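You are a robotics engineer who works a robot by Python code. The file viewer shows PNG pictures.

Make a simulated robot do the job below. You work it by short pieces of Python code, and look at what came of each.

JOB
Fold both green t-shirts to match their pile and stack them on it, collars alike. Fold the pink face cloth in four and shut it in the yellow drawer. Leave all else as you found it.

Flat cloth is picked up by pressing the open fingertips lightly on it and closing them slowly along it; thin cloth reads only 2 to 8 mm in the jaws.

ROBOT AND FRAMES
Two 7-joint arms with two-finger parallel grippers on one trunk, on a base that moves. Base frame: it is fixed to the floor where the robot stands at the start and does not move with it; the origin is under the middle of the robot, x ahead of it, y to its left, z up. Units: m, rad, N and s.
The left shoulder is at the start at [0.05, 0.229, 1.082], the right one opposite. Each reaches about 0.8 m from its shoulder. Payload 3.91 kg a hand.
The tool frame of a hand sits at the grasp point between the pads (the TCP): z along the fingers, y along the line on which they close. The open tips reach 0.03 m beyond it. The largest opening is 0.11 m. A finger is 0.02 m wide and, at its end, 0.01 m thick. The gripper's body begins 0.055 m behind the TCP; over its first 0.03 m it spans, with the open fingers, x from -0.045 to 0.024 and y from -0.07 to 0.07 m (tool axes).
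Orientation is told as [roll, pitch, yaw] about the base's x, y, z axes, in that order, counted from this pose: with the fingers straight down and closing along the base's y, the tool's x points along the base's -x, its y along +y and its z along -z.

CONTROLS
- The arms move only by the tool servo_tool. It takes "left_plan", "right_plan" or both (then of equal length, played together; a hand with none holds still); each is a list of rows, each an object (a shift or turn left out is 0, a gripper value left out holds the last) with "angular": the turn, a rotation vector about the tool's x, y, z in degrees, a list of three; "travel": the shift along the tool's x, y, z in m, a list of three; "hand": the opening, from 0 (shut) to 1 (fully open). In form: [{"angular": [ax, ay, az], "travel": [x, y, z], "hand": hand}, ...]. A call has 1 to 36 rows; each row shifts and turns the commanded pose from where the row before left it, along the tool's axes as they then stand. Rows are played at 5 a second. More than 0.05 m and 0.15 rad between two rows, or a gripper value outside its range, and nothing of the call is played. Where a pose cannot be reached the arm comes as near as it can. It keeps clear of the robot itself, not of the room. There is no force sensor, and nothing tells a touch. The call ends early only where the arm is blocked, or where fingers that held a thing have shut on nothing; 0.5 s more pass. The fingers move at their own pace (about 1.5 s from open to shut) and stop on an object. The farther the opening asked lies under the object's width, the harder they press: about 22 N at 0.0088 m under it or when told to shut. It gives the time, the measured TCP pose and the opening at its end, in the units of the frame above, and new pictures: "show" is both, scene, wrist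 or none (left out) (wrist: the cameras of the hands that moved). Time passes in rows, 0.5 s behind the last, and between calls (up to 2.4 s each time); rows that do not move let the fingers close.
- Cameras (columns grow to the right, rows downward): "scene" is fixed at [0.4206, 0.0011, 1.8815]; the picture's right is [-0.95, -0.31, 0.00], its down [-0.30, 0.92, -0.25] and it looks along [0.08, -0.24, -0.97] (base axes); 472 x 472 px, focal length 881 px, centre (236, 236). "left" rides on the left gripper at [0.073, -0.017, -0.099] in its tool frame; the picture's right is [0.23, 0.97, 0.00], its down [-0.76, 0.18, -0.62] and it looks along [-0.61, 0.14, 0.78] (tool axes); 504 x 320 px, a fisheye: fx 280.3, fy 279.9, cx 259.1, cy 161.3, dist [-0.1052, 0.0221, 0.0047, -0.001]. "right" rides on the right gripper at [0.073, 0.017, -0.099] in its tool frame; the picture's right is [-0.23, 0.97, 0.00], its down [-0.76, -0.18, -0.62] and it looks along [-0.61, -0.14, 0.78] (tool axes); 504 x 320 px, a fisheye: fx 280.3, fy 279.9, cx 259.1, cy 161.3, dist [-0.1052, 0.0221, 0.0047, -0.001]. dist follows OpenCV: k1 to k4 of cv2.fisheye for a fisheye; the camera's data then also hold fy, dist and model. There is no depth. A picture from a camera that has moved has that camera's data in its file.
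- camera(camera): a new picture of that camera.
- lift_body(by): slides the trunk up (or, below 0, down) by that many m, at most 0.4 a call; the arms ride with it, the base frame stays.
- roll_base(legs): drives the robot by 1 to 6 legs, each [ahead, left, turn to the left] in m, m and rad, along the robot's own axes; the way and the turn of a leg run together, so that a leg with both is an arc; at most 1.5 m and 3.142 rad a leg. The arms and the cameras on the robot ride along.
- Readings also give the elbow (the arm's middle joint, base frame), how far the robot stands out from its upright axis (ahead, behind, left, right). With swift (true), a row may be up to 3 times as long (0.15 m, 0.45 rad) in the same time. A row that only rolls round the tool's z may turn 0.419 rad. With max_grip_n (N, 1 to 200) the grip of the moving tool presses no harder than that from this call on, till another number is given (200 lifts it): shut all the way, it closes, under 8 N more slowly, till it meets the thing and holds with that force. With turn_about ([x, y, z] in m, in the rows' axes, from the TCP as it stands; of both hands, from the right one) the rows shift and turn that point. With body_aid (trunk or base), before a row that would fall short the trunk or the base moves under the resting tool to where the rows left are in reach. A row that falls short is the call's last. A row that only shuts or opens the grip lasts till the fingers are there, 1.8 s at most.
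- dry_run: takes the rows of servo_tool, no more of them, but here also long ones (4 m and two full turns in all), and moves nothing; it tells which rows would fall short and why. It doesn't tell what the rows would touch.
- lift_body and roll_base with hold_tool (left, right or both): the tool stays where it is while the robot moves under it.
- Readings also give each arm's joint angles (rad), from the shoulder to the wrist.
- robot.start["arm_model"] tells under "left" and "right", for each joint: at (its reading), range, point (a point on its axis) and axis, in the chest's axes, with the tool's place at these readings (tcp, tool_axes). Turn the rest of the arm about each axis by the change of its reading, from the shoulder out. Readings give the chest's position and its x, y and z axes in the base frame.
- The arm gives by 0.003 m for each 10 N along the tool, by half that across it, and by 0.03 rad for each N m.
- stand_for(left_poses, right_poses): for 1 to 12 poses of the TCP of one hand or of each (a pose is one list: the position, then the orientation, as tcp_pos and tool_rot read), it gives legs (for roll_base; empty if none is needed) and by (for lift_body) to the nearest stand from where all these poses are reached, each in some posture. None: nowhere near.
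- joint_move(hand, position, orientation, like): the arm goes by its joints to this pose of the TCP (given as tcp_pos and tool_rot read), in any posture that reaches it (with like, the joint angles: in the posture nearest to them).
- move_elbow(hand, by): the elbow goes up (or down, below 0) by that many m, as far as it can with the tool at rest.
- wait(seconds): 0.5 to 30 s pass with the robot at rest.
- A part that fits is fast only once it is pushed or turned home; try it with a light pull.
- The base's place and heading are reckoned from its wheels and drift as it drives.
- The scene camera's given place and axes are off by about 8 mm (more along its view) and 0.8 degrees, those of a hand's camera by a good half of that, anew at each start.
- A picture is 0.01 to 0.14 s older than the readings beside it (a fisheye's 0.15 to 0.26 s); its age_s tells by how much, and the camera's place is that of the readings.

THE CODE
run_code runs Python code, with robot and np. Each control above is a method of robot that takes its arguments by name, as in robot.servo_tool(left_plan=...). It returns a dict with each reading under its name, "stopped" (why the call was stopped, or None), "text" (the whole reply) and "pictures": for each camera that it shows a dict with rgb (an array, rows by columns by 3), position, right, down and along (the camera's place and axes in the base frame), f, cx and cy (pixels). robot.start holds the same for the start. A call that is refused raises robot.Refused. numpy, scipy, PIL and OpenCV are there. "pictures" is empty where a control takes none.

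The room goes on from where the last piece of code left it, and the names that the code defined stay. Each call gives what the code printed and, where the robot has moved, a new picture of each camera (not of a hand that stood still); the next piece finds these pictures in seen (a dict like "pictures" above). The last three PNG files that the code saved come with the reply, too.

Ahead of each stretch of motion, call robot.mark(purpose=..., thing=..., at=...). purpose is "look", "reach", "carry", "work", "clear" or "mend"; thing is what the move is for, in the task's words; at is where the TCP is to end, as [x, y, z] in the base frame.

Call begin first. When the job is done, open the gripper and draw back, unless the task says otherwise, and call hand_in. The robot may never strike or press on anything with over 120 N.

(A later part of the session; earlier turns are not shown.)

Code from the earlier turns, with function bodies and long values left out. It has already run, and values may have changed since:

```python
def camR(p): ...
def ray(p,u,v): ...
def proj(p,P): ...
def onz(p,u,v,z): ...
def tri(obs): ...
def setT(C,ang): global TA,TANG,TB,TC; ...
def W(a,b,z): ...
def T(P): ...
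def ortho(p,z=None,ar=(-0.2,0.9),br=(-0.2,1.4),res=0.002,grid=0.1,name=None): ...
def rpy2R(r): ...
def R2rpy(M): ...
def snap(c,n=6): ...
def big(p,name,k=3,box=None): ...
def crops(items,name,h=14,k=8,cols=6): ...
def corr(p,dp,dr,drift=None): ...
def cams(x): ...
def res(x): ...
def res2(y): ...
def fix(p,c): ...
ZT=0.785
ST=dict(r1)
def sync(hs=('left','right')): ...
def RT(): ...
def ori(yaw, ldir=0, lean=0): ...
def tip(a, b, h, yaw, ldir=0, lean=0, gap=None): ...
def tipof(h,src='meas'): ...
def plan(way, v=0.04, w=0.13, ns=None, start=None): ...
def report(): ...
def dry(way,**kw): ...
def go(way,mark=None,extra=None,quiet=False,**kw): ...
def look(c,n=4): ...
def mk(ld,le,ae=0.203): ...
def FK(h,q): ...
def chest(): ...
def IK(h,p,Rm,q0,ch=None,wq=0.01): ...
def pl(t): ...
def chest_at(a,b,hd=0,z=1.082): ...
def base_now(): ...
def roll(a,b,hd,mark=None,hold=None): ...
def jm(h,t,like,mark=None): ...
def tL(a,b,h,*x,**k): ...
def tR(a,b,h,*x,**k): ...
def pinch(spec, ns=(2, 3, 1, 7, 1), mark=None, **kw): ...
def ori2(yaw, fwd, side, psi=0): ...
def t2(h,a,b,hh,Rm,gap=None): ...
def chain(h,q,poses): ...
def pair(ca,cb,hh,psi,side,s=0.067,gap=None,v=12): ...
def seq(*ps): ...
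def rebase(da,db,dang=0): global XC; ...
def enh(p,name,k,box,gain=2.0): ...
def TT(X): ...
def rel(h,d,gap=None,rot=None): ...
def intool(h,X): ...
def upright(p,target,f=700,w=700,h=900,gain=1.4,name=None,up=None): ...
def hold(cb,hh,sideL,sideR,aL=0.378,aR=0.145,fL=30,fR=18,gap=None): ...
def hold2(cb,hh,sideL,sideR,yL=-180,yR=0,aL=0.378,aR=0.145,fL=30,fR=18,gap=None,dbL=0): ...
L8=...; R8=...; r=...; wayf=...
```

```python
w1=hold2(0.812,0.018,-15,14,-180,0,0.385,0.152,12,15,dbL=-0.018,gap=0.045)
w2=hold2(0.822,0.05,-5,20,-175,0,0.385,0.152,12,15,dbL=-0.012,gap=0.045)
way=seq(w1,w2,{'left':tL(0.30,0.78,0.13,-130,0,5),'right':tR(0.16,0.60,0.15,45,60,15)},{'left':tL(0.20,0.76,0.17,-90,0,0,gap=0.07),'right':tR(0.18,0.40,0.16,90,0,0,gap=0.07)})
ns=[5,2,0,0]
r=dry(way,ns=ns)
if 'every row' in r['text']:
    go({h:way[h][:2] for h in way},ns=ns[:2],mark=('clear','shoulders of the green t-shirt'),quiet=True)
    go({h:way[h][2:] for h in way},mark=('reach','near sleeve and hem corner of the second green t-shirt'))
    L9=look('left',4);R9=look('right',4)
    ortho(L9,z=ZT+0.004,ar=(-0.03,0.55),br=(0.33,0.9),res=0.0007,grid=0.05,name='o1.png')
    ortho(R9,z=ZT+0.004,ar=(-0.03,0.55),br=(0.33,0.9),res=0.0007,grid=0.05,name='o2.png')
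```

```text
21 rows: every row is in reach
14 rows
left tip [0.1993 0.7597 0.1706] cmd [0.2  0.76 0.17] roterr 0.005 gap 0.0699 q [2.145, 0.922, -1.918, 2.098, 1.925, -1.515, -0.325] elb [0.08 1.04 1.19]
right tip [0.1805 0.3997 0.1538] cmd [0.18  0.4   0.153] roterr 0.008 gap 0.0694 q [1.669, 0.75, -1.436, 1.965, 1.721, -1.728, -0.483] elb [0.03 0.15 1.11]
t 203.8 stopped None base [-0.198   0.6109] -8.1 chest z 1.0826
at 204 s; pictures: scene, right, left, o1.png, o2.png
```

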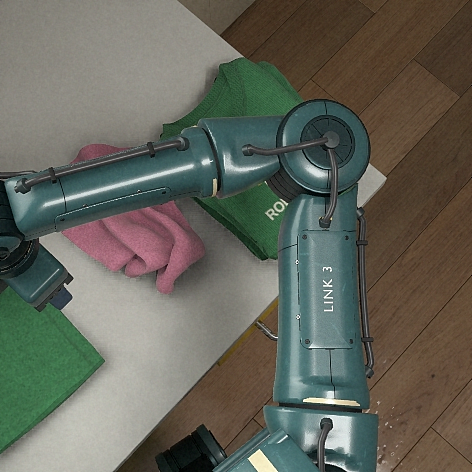

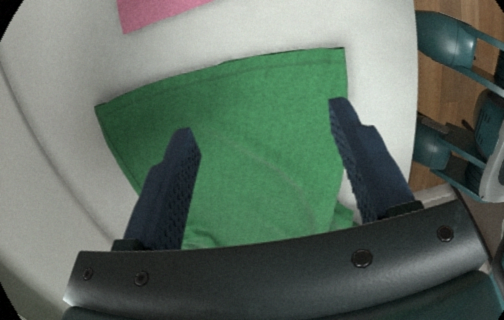

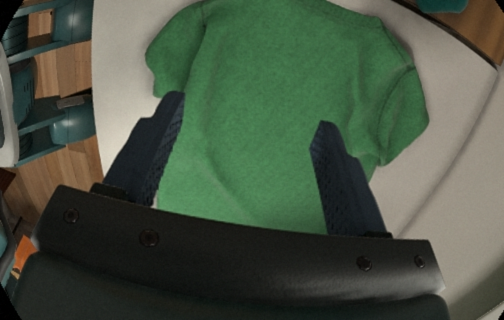

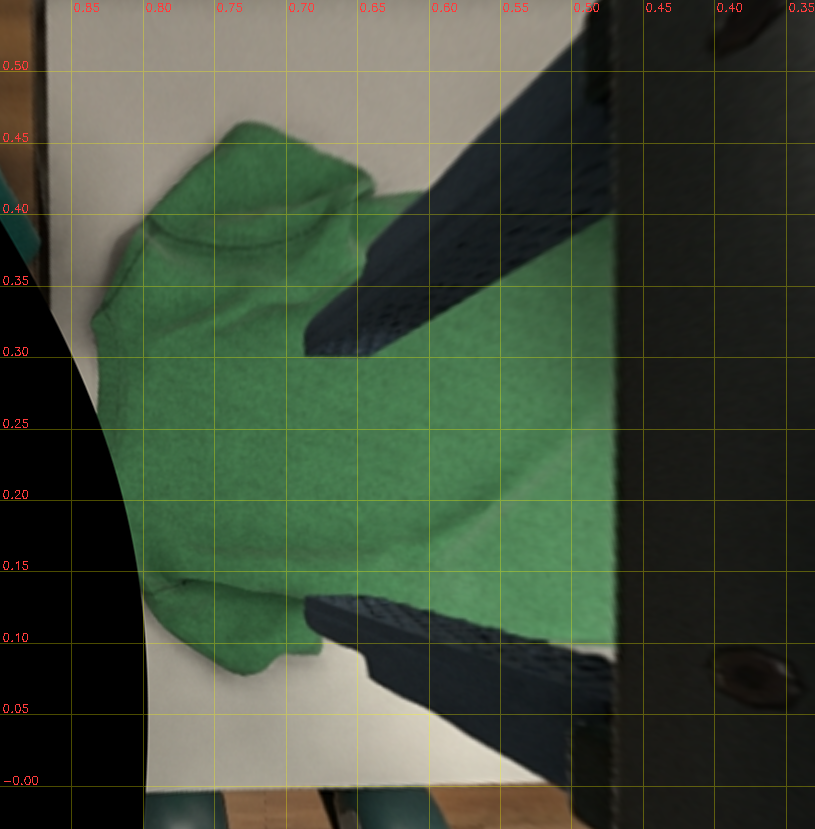

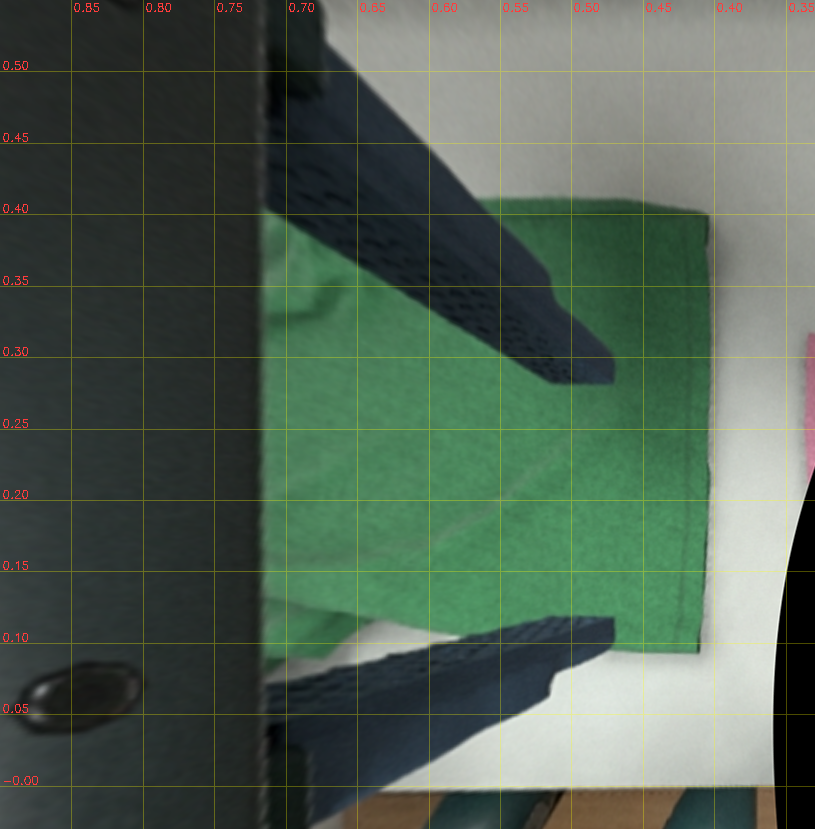

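```python
way={'left':[tL(0.094,0.728,0.05,-90,gap=0.042)],'right':[tR(0.118,0.428,0.04,90,gap=0.035)]}
r=dry(way,v=0.035)
if 'every row' in r['text']:
    go(way,v=0.035)
    L10=look('left',4);R10=look('right',4)
    ortho(L10,z=ZT+0.008,ar=(-0.03,0.35),br=(0.55,0.9),res=0.0005,grid=0.025,name='o1.png')
    ortho(R10,z=ZT+0.002,ar=(0.03,0.45),br=(0.35,0.7),res=0.0005,grid=0.025,name='o2.png')
    enh(L10,'o3.png',3,(130,0,450,240),1.5)
```

```text
5 rows: every row is in reach
5 rows
left tip [0.0926 0.7277 0.0504] cmd [0.094 0.728 0.05 ] roterr 0.006 gap 0.0421 q [1.93, 0.815, -2.063, 2.48, 1.548, -1.246, 0.173] elb [0.12 1.01 1.15]
right tip [0.1187 0.4283 0.0337] cmd [0.118 0.428 0.033] roterr 0.005 gap 0.0348 q [1.438, 0.761, -1.588, 2.213, 1.428, -1.546, -0.255] elb [0.02 0.14 1.05]
t 205.2 stopped None base [-0.198   0.6109] -8.1 chest z 1.0825
at 205 s; pictures: scene, right, left, o1.png, o2.png, o3.png
```

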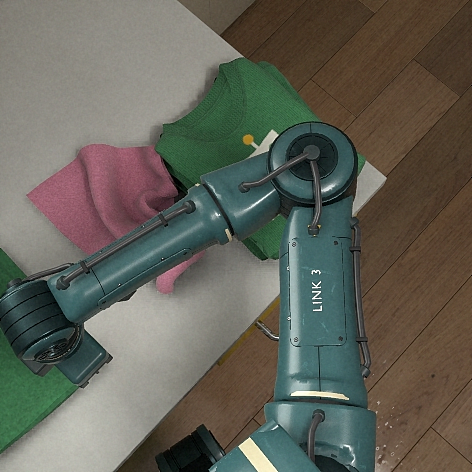

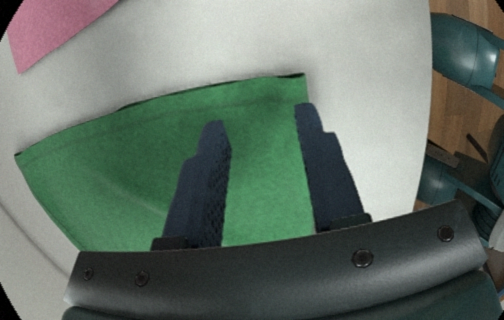

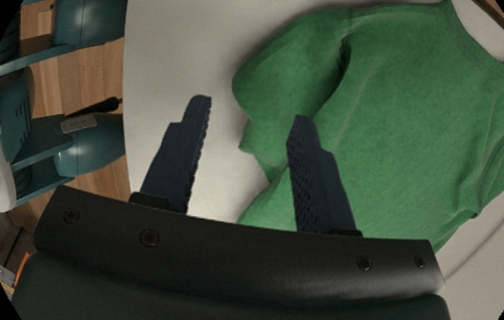

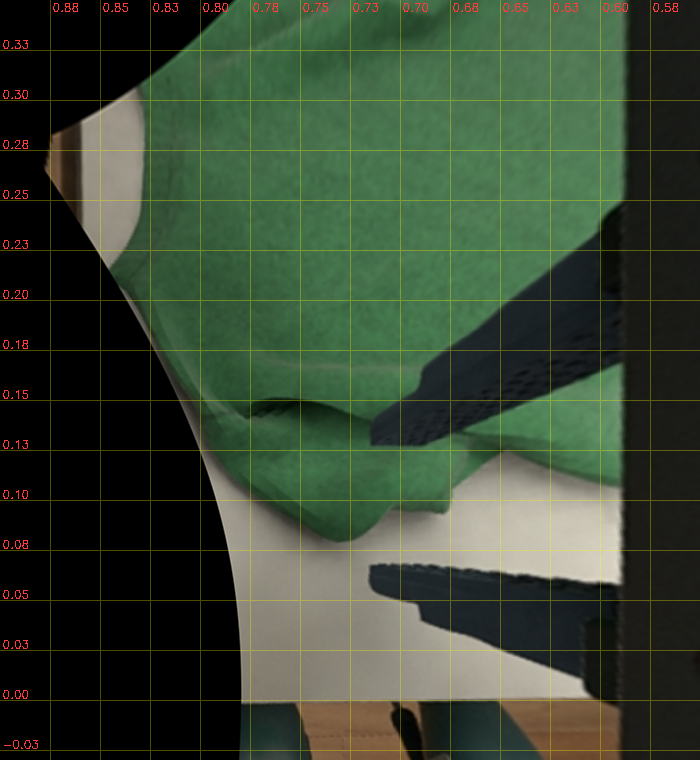

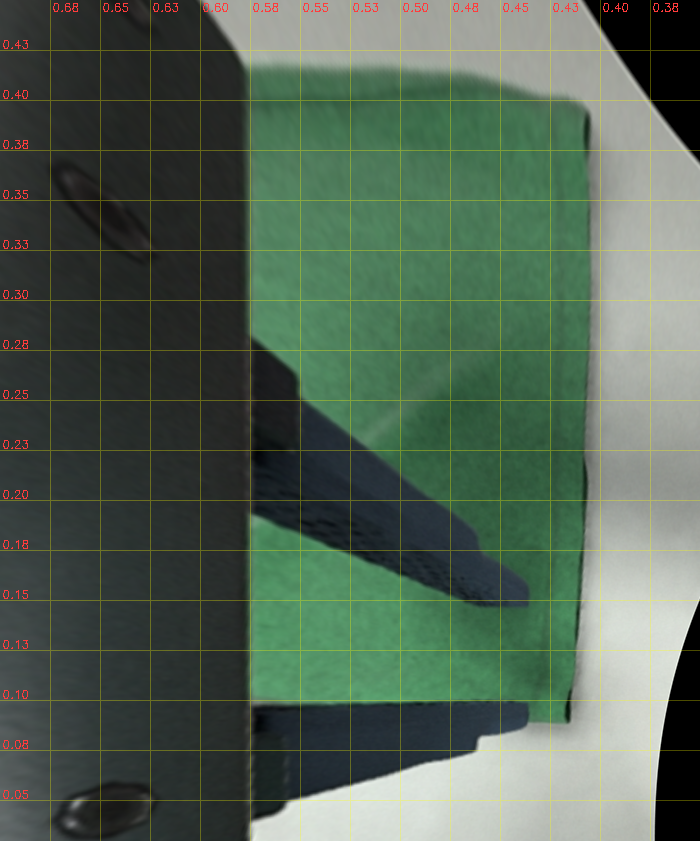

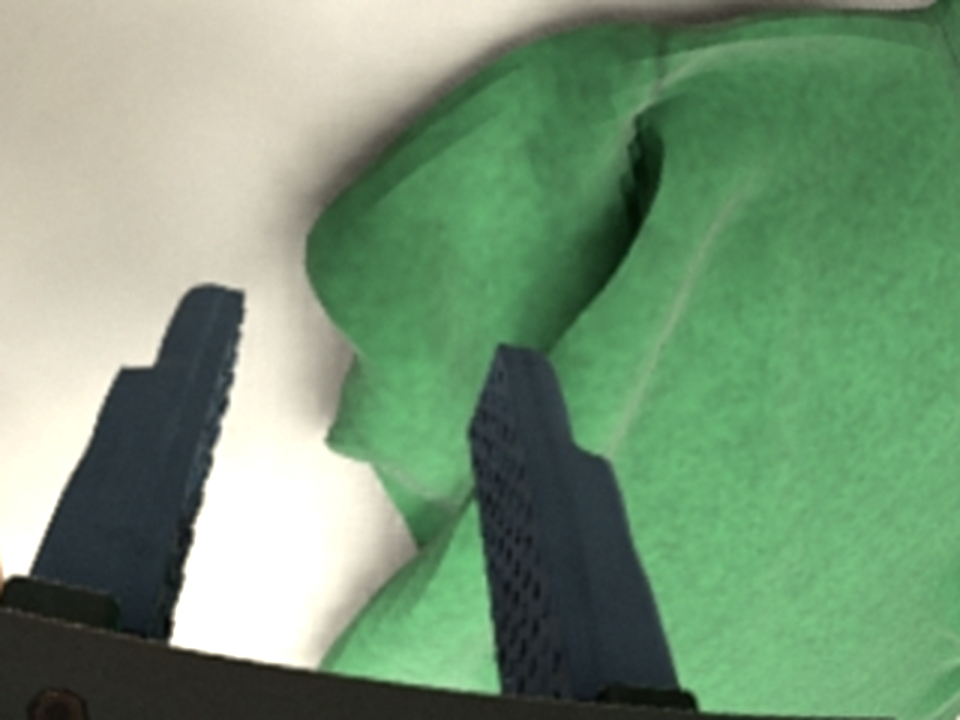

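```python
pinch({'left':(0.094,0.727,-0.001,-90,0,0,0,0),'right':(0.113,0.432,-0.001,90,0,0,0.008,0)})
way={'left':[tL(0.075,0.727,0.012,-90,180,7),tL(0.052,0.727,0.022,-90,180,15)],'right':[tR(0.121,0.432,0.004,90),tR(0.121,0.432,0.006,90)]}
if ST['left_finger_gap']>0.0015 and ST['right_finger_gap']>0.0015:
    r=dry(way,ns=[2,2])
    if 'every row' in r['text']: go(way,ns=[2,2],mark=('work','fold the near side of the second green t-shirt'))
L10=look('left',4);R10=look('right',4)
ortho(L10,z=ZT+0.006,ar=(-0.03,0.45),br=(0.5,0.9),res=0.0006,grid=0.025,name='o1.png')
ortho(R10,z=ZT+0.002,ar=(0.03,0.45),br=(0.35,0.7),res=0.0006,grid=0.025,name='o2.png')
```

```text
14 rows
left tip [0.0935 0.7269 0.0006] cmd [ 0.094  0.727 -0.001] roterr 0.007 gap 0.007 q [1.813, 0.77, -2.161, 2.438, 1.358, -1.175, 0.223] elb [0.14 1.   1.13]
right tip [ 0.1208  0.4318 -0.0061] cmd [ 0.121  0.432 -0.008] roterr 0.007 gap 0.0065 q [1.379, 0.738, -1.662, 2.169, 1.332, -1.473, -0.264] elb [0.03 0.15 1.03]
t 213.3 stopped None base [-0.198   0.6109] -8.1 chest z 1.0814
4 rows: every row is in reach
4 rows
left tip [0.0513 0.7271 0.0227] cmd [0.052 0.727 0.022] roterr 0.003 gap 0.0038 q [1.815, 0.808, -2.091, 2.407, 1.709, -1.194, 0.047] elb [0.13 1.01 1.13]
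right tip [0.1219 0.4319 0.0001] cmd [ 0.121  0.432 -0.001] roterr 0.005 gap 0.0038 q [1.389, 0.74, -1.649, 2.173, 1.349, -1.484, -0.264] elb [0.03 0.15 1.04]
t 214.5 stopped None base [-0.198   0.6109] -8.1 chest z 1.0813
at 215 s; pictures: scene, right, left, o1.png, o2.png
```

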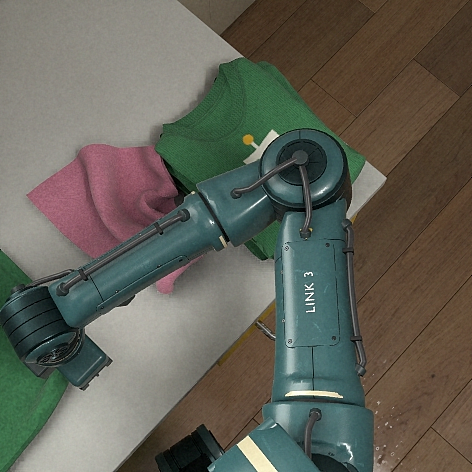

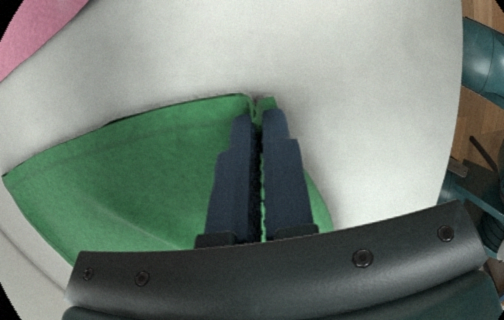

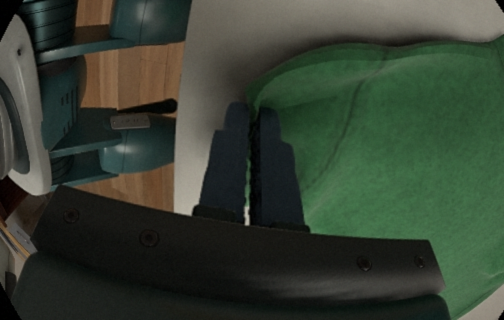

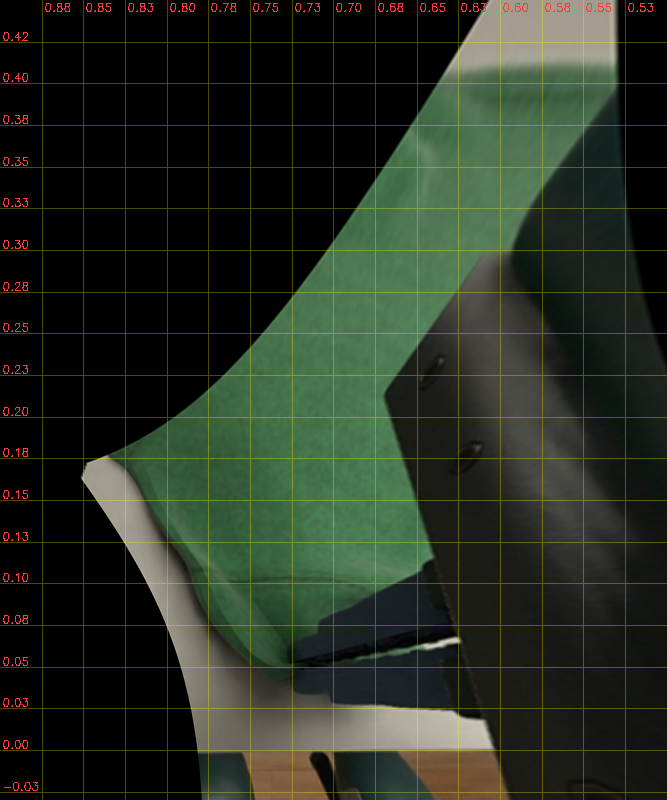

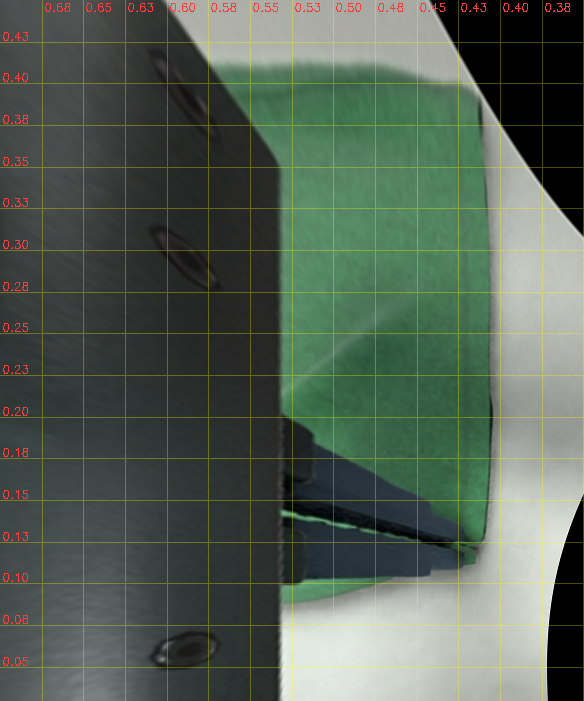

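```python
way={'left':[tL(0.068,0.725,0.052,-90,180,14),tL(0.105,0.724,0.078,-90,180,16),tL(0.155,0.723,0.084,-90,180,19),tL(0.208,0.722,0.060,-90,180,22),tL(0.238,0.722,0.026,-90,180,25)],
'right':[tR(0.125,0.431,0.015,90,180,4),tR(0.134,0.430,0.026,90,180,10),tR(0.152,0.429,0.031,90,180,16),tR(0.171,0.428,0.028,90,180,21),tR(0.184,0.427,0.018,90,180,25)]}
r=dry(way,ns=[3]*5)
if 'every row' in r['text']:
    go(way,ns=[3]*5)
    L10=look('left',4);R10=look('right',4)
    ortho(L10,z=ZT+0.006,ar=(0.08,0.5),br=(0.5,0.9),res=0.0006,grid=0.025,name='o1.png')
    ortho(R10,z=ZT+0.004,ar=(0.08,0.5),br=(0.35,0.7),res=0.0006,grid=0.025,name='o2.png')
    enh(L10,'o3.png',3,(130,0,450,240),1.5)
```

```text
15 rows: every row is in reach
15 rows
left tip [0.237  0.722  0.0262] cmd [0.238 0.722 0.026] roterr 0.006 gap 0.0038 q [1.703, 0.611, -1.993, 1.536, 2.065, -1.478, -0.637] elb [0.16 0.95 1.11]
right tip [0.1838 0.4274 0.0118] cmd [0.184 0.427 0.011] roterr 0.003 gap 0.0035 q [1.396, 0.492, -1.59, 1.52, 1.759, -1.737, -0.663] elb [0.08 0.21 1.03]
t 218.1 stopped None base [-0.1981  0.611 ] -8.1 chest z 1.0814
at 218 s; pictures: scene, right, left, o1.png, o2.png, o3.png
```

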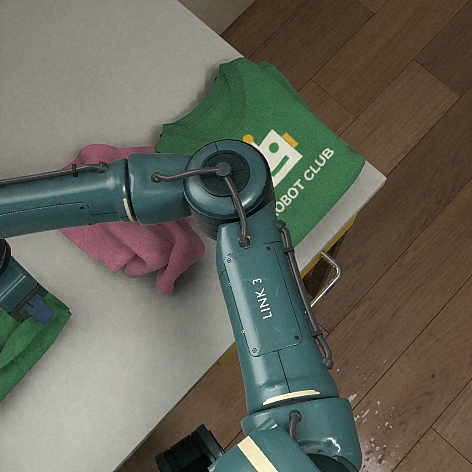

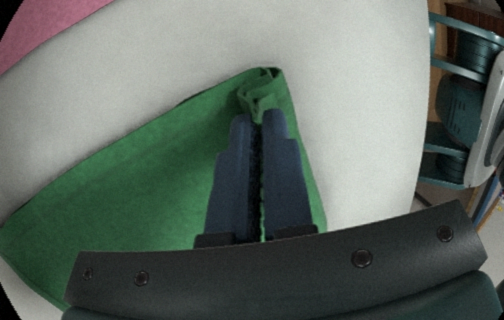

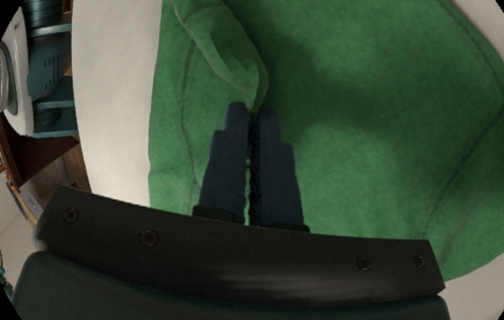

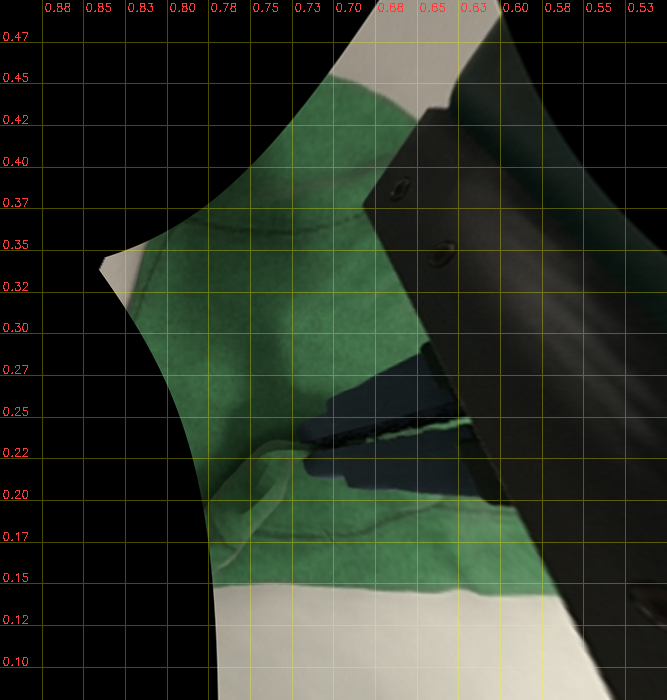

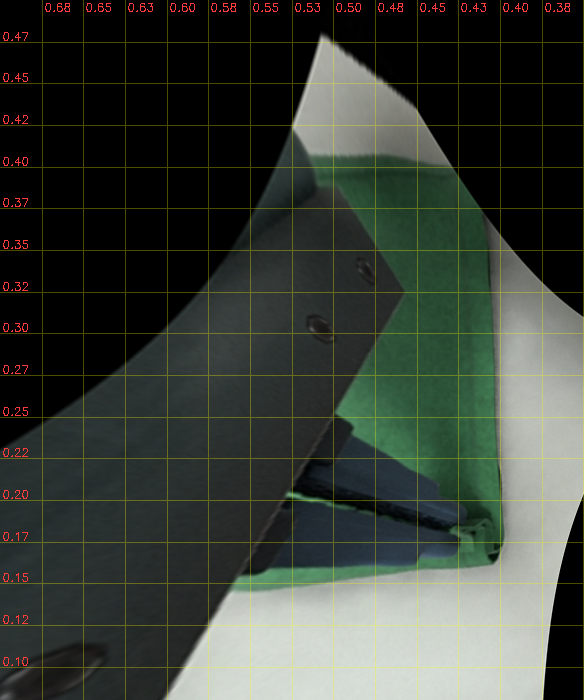

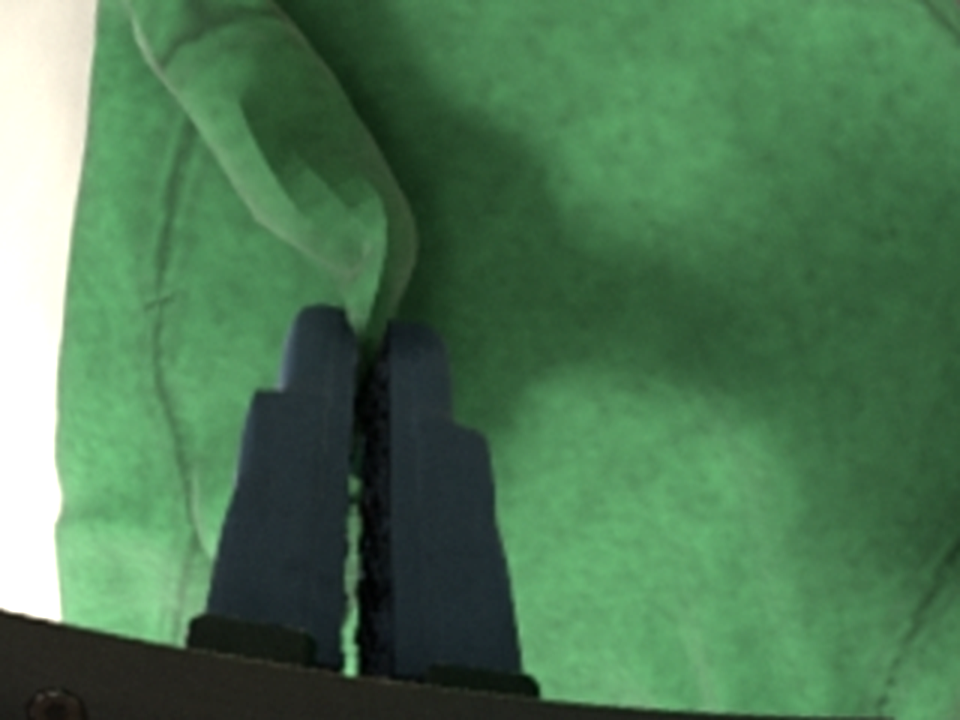

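```python
way={'left':[tL(0.248,0.724,0.022,-90,180,22),tL(0.276,0.724,0.024,-90,180,8,gap=0.06)],
'right':[tR(0.184,0.427,0.016,90,180,20),tR(0.211,0.428,0.015,90,180,6,gap=0.06)]}
go(way,ns=[2,6],mark=('work','lay the near sleeve and hem corner flat'))
L10=look('left',4);R10=look('right',4)
ortho(L10,z=ZT+0.01,ar=(0.1,0.5),br=(0.55,0.85),res=0.0005,grid=0.025,name='o1.png')
enh(R10,'o2.png',3,(130,0,450,240),1.5);enh(L10,'o3.png',3,(100,0,420,240),1.6)
```

```text
8 rows
left tip [0.2755 0.7246 0.0245] cmd [0.276 0.724 0.024] roterr 0.005 gap 0.0605 q [1.784, 0.651, -2.039, 1.66, 1.848, -1.297, -0.532] elb [0.16 0.96 1.13]
right tip [0.212  0.4289 0.0096] cmd [0.211 0.428 0.008] roterr 0.004 gap 0.0602 q [1.429, 0.581, -1.602, 1.731, 1.525, -1.539, -0.56] elb [0.06 0.19 1.04]
t 220.1 stopped None base [-0.198   0.6109] -8.1 chest z 1.0807
at 220 s; pictures: scene, right, left, o1.png, o2.png, o3.png
```

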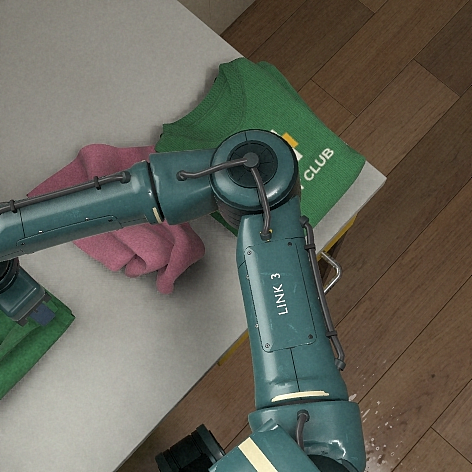

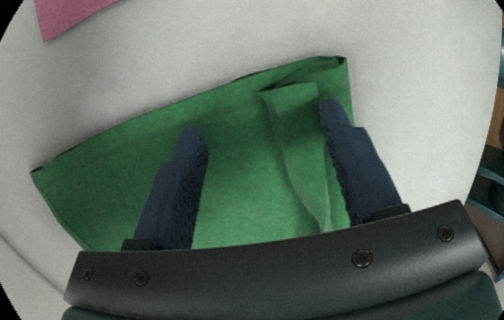

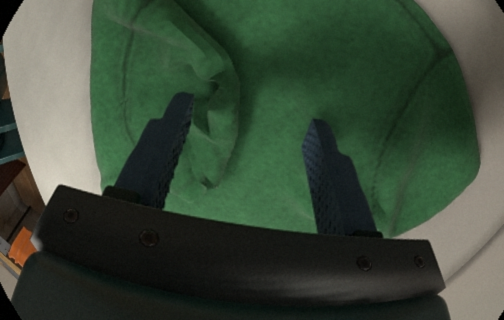

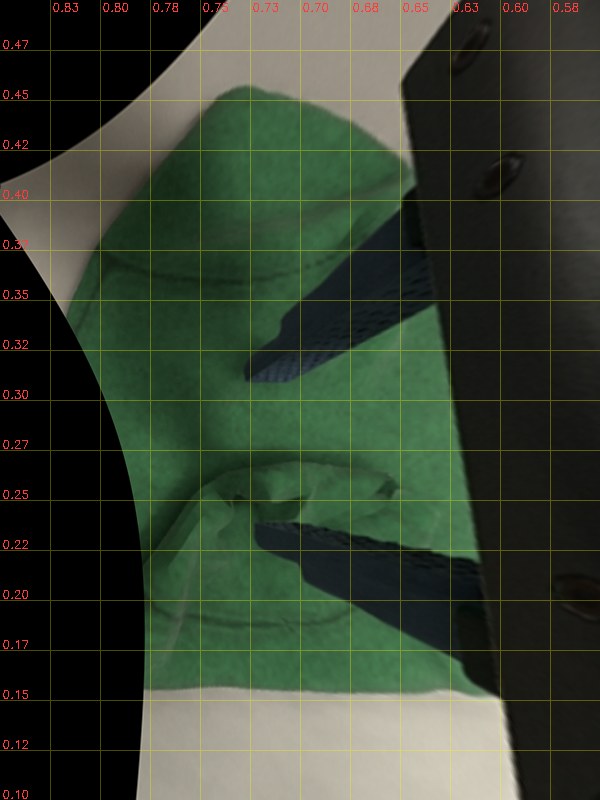

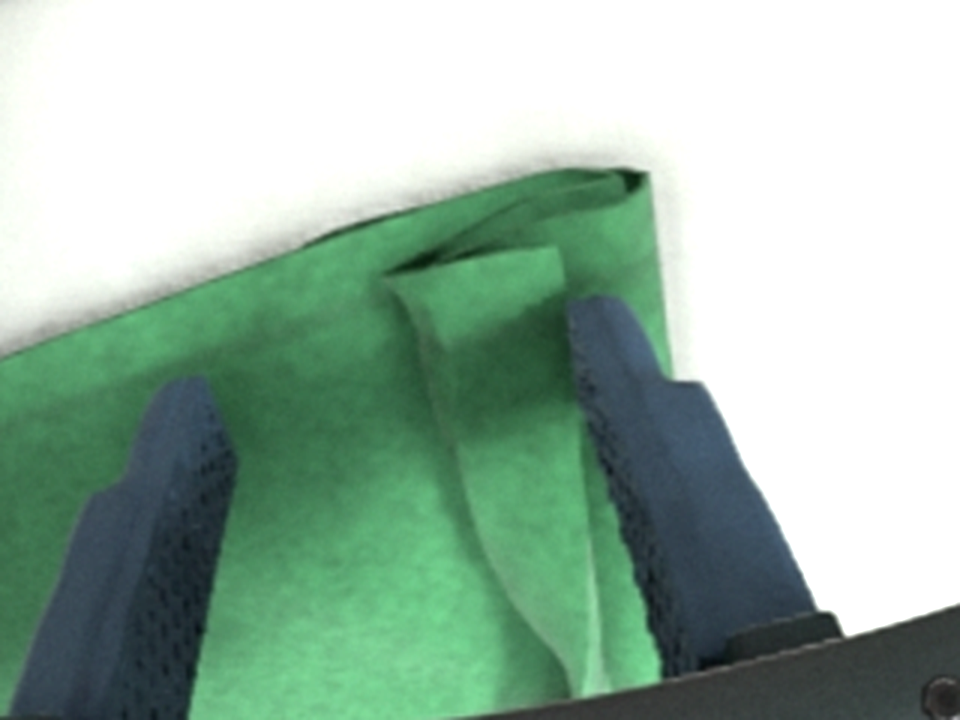

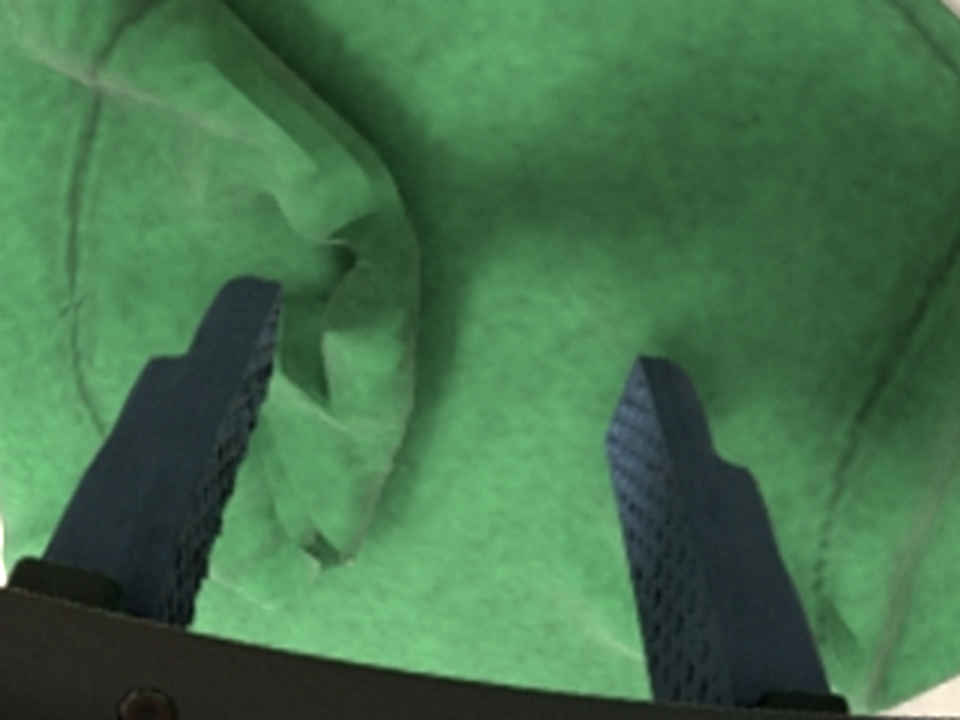

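```python
way={'left':[tL(0.250,0.715,0.024,-90,0,3),tL(0.252,0.715,0.014,-90,0,8),tL(0.29,0.715,0.013,-90,0,8),tL(0.332,0.715,0.014,-90,0,8),tL(0.355,0.72,0.05,-90,0,6),tL(0.425,0.735,0.075,-90,0,0,gap=0.042)],
'right':[tR(0.208,0.432,0.014,90,0,2),tR(0.209,0.432,0.011,90,0,6),tR(0.236,0.432,0.011,90,0,6),tR(0.266,0.432,0.012,90,0,6),tR(0.30,0.43,0.04,90,0,5),tR(0.372,0.425,0.06,90,0,0,gap=0.035)]}
ns=[2,2,3,3,2,3]
r=dry(way,ns=ns)
if 'every row' in r['text']:
    go(way,ns=ns)
    L10=look('left',4);R10=look('right',4)
    ortho(L10,z=ZT+0.008,ar=(0.1,0.52),br=(0.5,0.88),res=0.0005,grid=0.025,name='o1.png')
    ortho(R10,z=ZT+0.003,ar=(0.1,0.5),br=(0.37,0.75),res=0.0005,grid=0.025,name='o2.png')
```

```text
15 rows: every row is in reach
15 rows
left tip [0.4244 0.7347 0.0756] cmd [0.425 0.735 0.075] roterr 0.006 gap 0.0418 q [1.747, 0.44, -1.95, 1.019, 1.871, -1.403, -0.915] elb [0.18 0.9  1.13]
right tip [0.3724 0.4263 0.0546] cmd [0.372 0.425 0.053] roterr 0.007 gap 0.0348 q [1.511, 0.25, -1.531, 0.981, 1.51, -1.557, -0.984] elb [0.11 0.28 1.06]
t 223.6 stopped None base [-0.1981  0.611 ] -8.1 chest z 1.0819
at 224 s; pictures: scene, right, left, o1.png, o2.png
```

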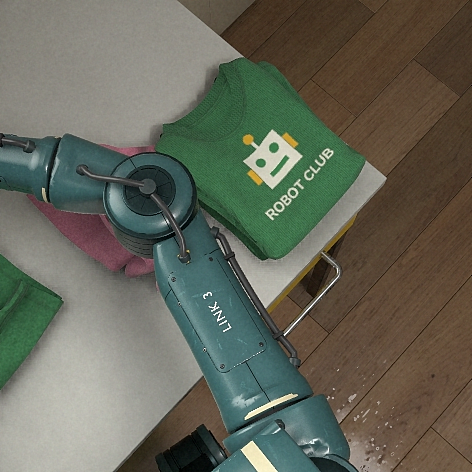

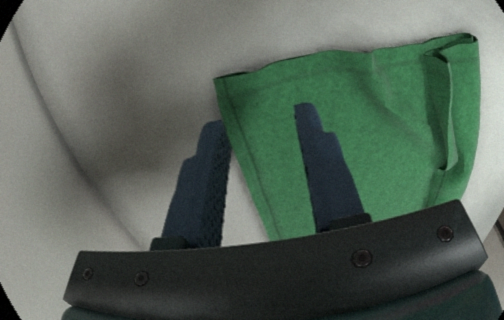

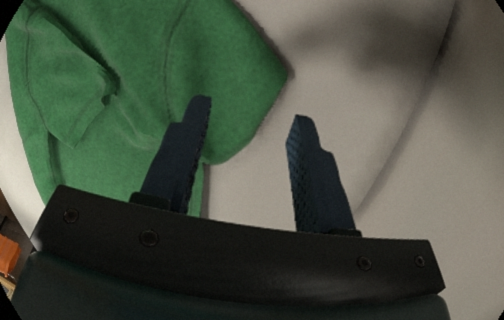

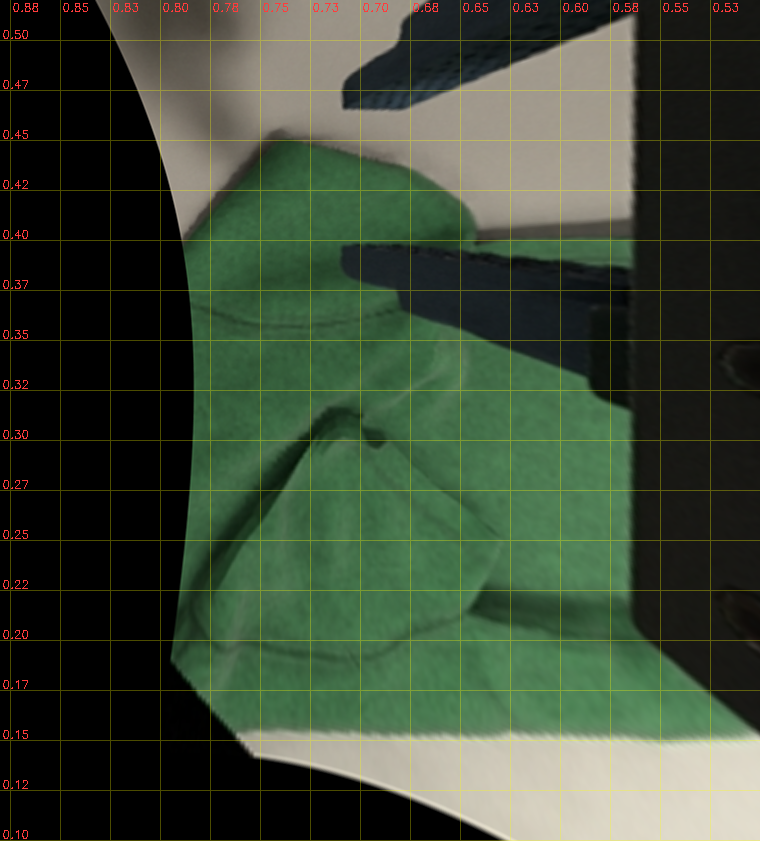

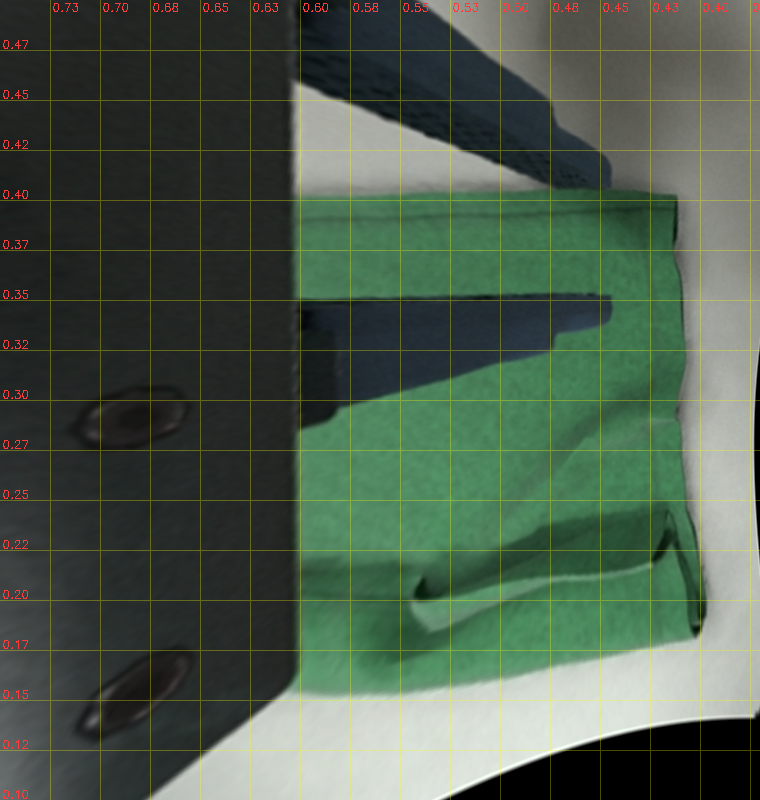

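```python
pinch({'left':(0.433,0.728,-0.002,-90,0,0,-0.004,0),'right':(0.380,0.430,-0.002,90,0,0,-0.013,0)},ns=(3,3,1,7,1),mark=('reach','far sleeve and hem corner of the second green t-shirt'))
L10=look('left',4);R10=look('right',4)
ortho(L10,z=ZT+0.008,ar=(0.1,0.52),br=(0.5,0.88),res=0.0006,grid=0.025,name='o1.png')
ortho(R10,z=ZT+0.003,ar=(0.1,0.5),br=(0.37,0.75),res=0.0006,grid=0.025,name='o2.png')
```

```text
15 rows
left tip [0.4287 0.7276 0.0017] cmd [ 0.429  0.728 -0.002] roterr 0.002 gap 0.0073 q [1.609, 0.382, -1.977, 0.93, 1.843, -1.285, -0.93] elb [0.19 0.88 1.09]
right tip [ 0.3676  0.4311 -0.007 ] cmd [ 0.367  0.43  -0.009] roterr 0.007 gap 0.0062 q [1.426, 0.234, -1.595, 0.965, 1.484, -1.44, -0.976] elb [0.11 0.28 1.04]
t 232.7 stopped None base [-0.198   0.6109] -8.1 chest z 1.0825
at 233 s; pictures: scene, right, left, o1.png, o2.png
```

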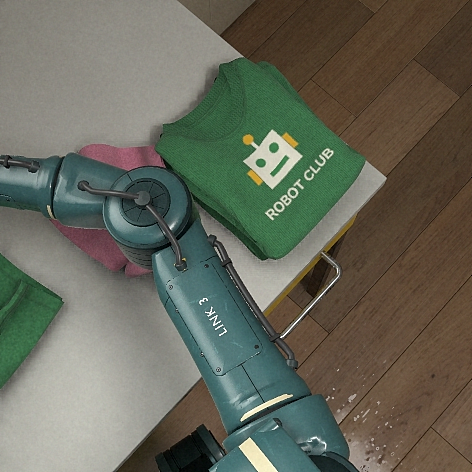

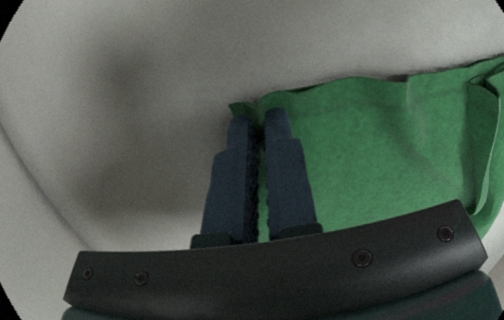

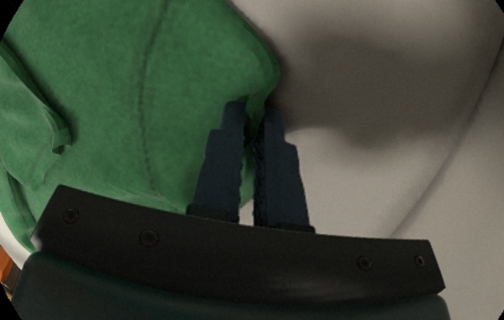

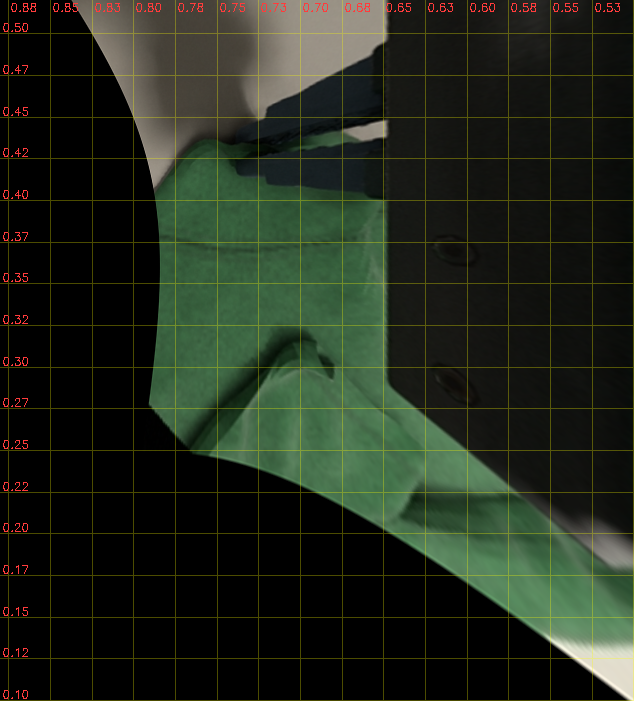

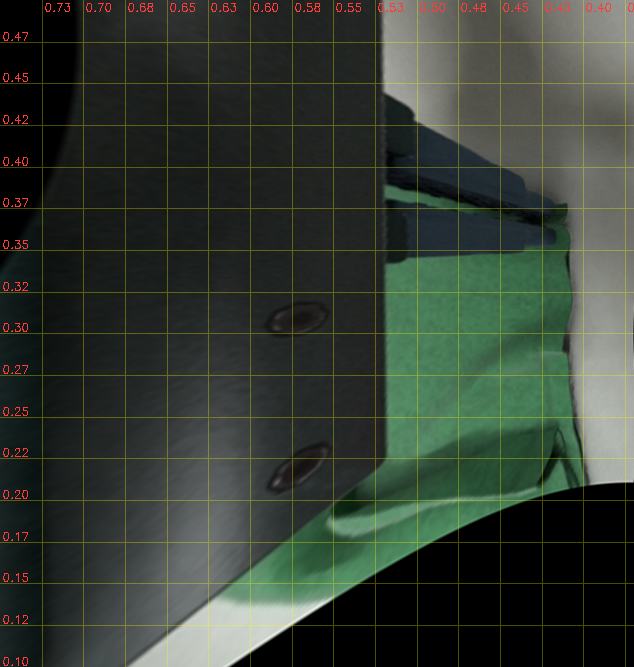

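```python
way={'left':[tL(0.418,0.728,0.036,-90,0,4),tL(0.383,0.727,0.070,-90,0,10),tL(0.33,0.726,0.082,-90,0,16),tL(0.275,0.724,0.062,-90,0,21),tL(0.238,0.722,0.028,-90,0,24)],
'right':[tR(0.364,0.430,0.013,90,0,4),tR(0.355,0.429,0.024,90,0,10),tR(0.339,0.428,0.029,90,0,16),tR(0.323,0.427,0.026,90,0,21),tR(0.311,0.426,0.017,90,0,25)]}
r=dry(way,ns=[3]*5)
if 'every row' in r['text']:
    go(way,ns=[3]*5,mark=('work','fold the far side of the second green t-shirt'))
    L10=look('left',4);R10=look('right',4)
    ortho(L10,z=ZT+0.008,ar=(0.1,0.42),br=(0.5,0.88),res=0.0005,grid=0.025,name='o1.png')
    ortho(R10,z=ZT+0.004,ar=(0.1,0.42),br=(0.36,0.72),res=0.0005,grid=0.025,name='o2.png')
```

```text
15 rows: every row is in reach
15 rows
left tip [0.2368 0.7215 0.028 ] cmd [0.238 0.722 0.028] roterr 0.009 gap 0.0041 q [1.892, 0.74, -2.189, 2.26, 1.056, -1.169, 0.216] elb [0.14 0.99 1.15]
right tip [0.3116 0.4281 0.0109] cmd [0.311 0.426 0.01 ] roterr 0.007 gap 0.0057 q [1.433, 0.607, -1.674, 1.787, 1.018, -1.216, -0.414] elb [0.06 0.18 1.04]
t 236.0 stopped None base [-0.198   0.6109] -8.1 chest z 1.0824
at 236 s; pictures: scene, right, left, o1.png, o2.png
```

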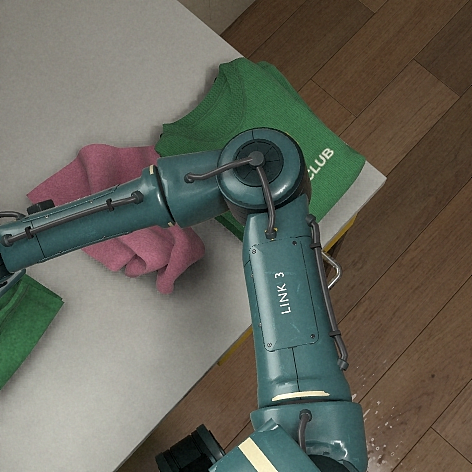

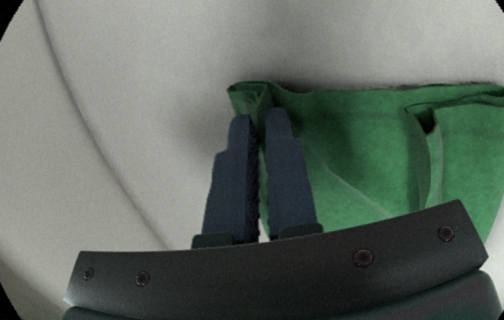

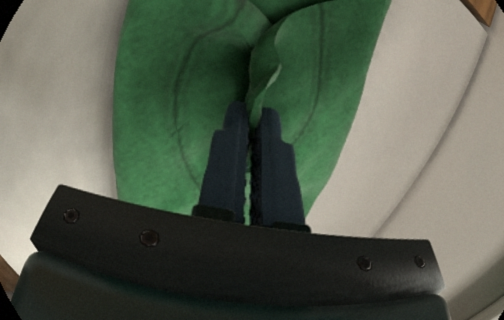

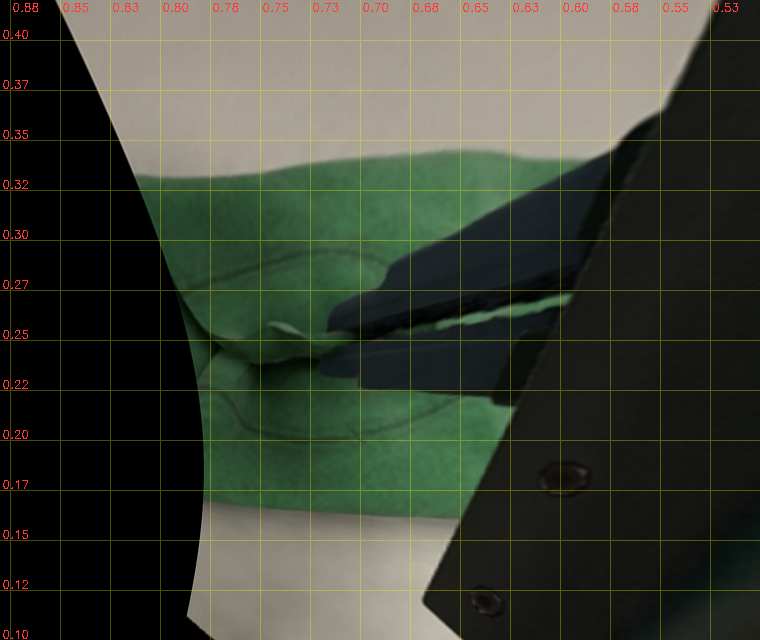

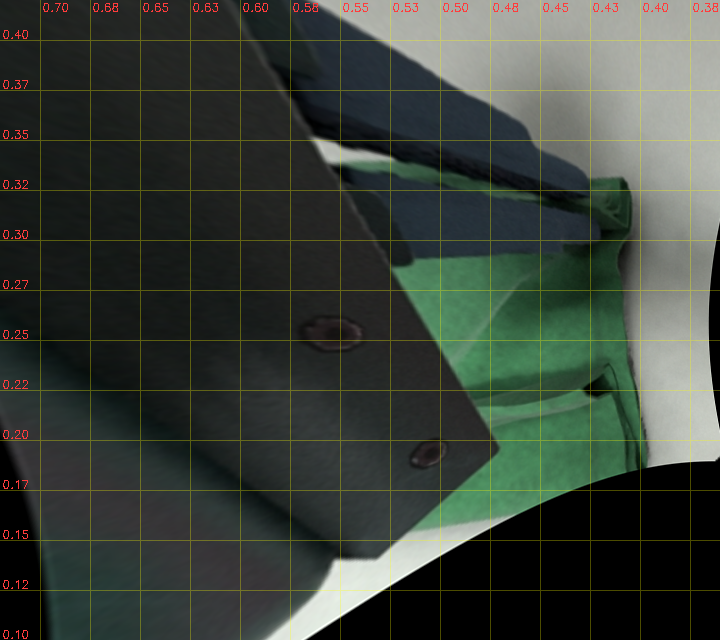

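```python
way={'left':[tL(0.236,0.732,0.026,-90,0,20),tL(0.208,0.728,0.028,-90,0,6,gap=0.06),tL(0.212,0.708,0.021,-90,0,0),tL(0.185,0.708,0.019,-90,0,0),tL(0.160,0.708,0.020,-90,180,0),tL(0.17,0.72,0.07,-90,0,0)],
'right':[tR(0.311,0.426,0.016,90,0,20),tR(0.284,0.428,0.019,90,0,4,gap=0.06),tR(0.280,0.435,0.017,90,180,8),tR(0.260,0.435,0.016,90,180,10),tR(0.240,0.435,0.017,90,180,10),tR(0.235,0.435,0.06,90,180,5)]}
ns=[2,6,2,2,2,2]
r=dry(way,ns=ns)
if 'every row' in r['text']:
    go(way,ns=ns,mark=('work','lay the far sleeve and hem corner flat'))
    L10=look('left',4);R10=look('right',4)
    ortho(L10,z=ZT+0.008,ar=(0.1,0.42),br=(0.5,0.88),res=0.0005,grid=0.025,name='o1.png')
    ortho(R10,z=ZT+0.004,ar=(0.1,0.42),br=(0.36,0.72),res=0.0005,grid=0.025,name='o2.png')
```

```text
16 rows: every row is in reach
16 rows
left tip [0.1693 0.7205 0.0705] cmd [0.17 0.72 0.07] roterr 0.005 gap 0.0599 q [1.995, 0.78, -2.066, 2.217, 1.703, -1.251, -0.096] elb [0.12 1.   1.17]
right tip [0.236  0.4357 0.0537] cmd [0.235 0.435 0.053] roterr 0.002 gap 0.0597 q [1.524, 0.532, -1.581, 1.656, 1.599, -1.59, -0.585] elb [0.07 0.2  1.07]
t 239.8 stopped None base [-0.1981  0.611 ] -8.1 chest z 1.0816
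at 240 s; pictures: scene, right, left, o1.png, o2.png
```

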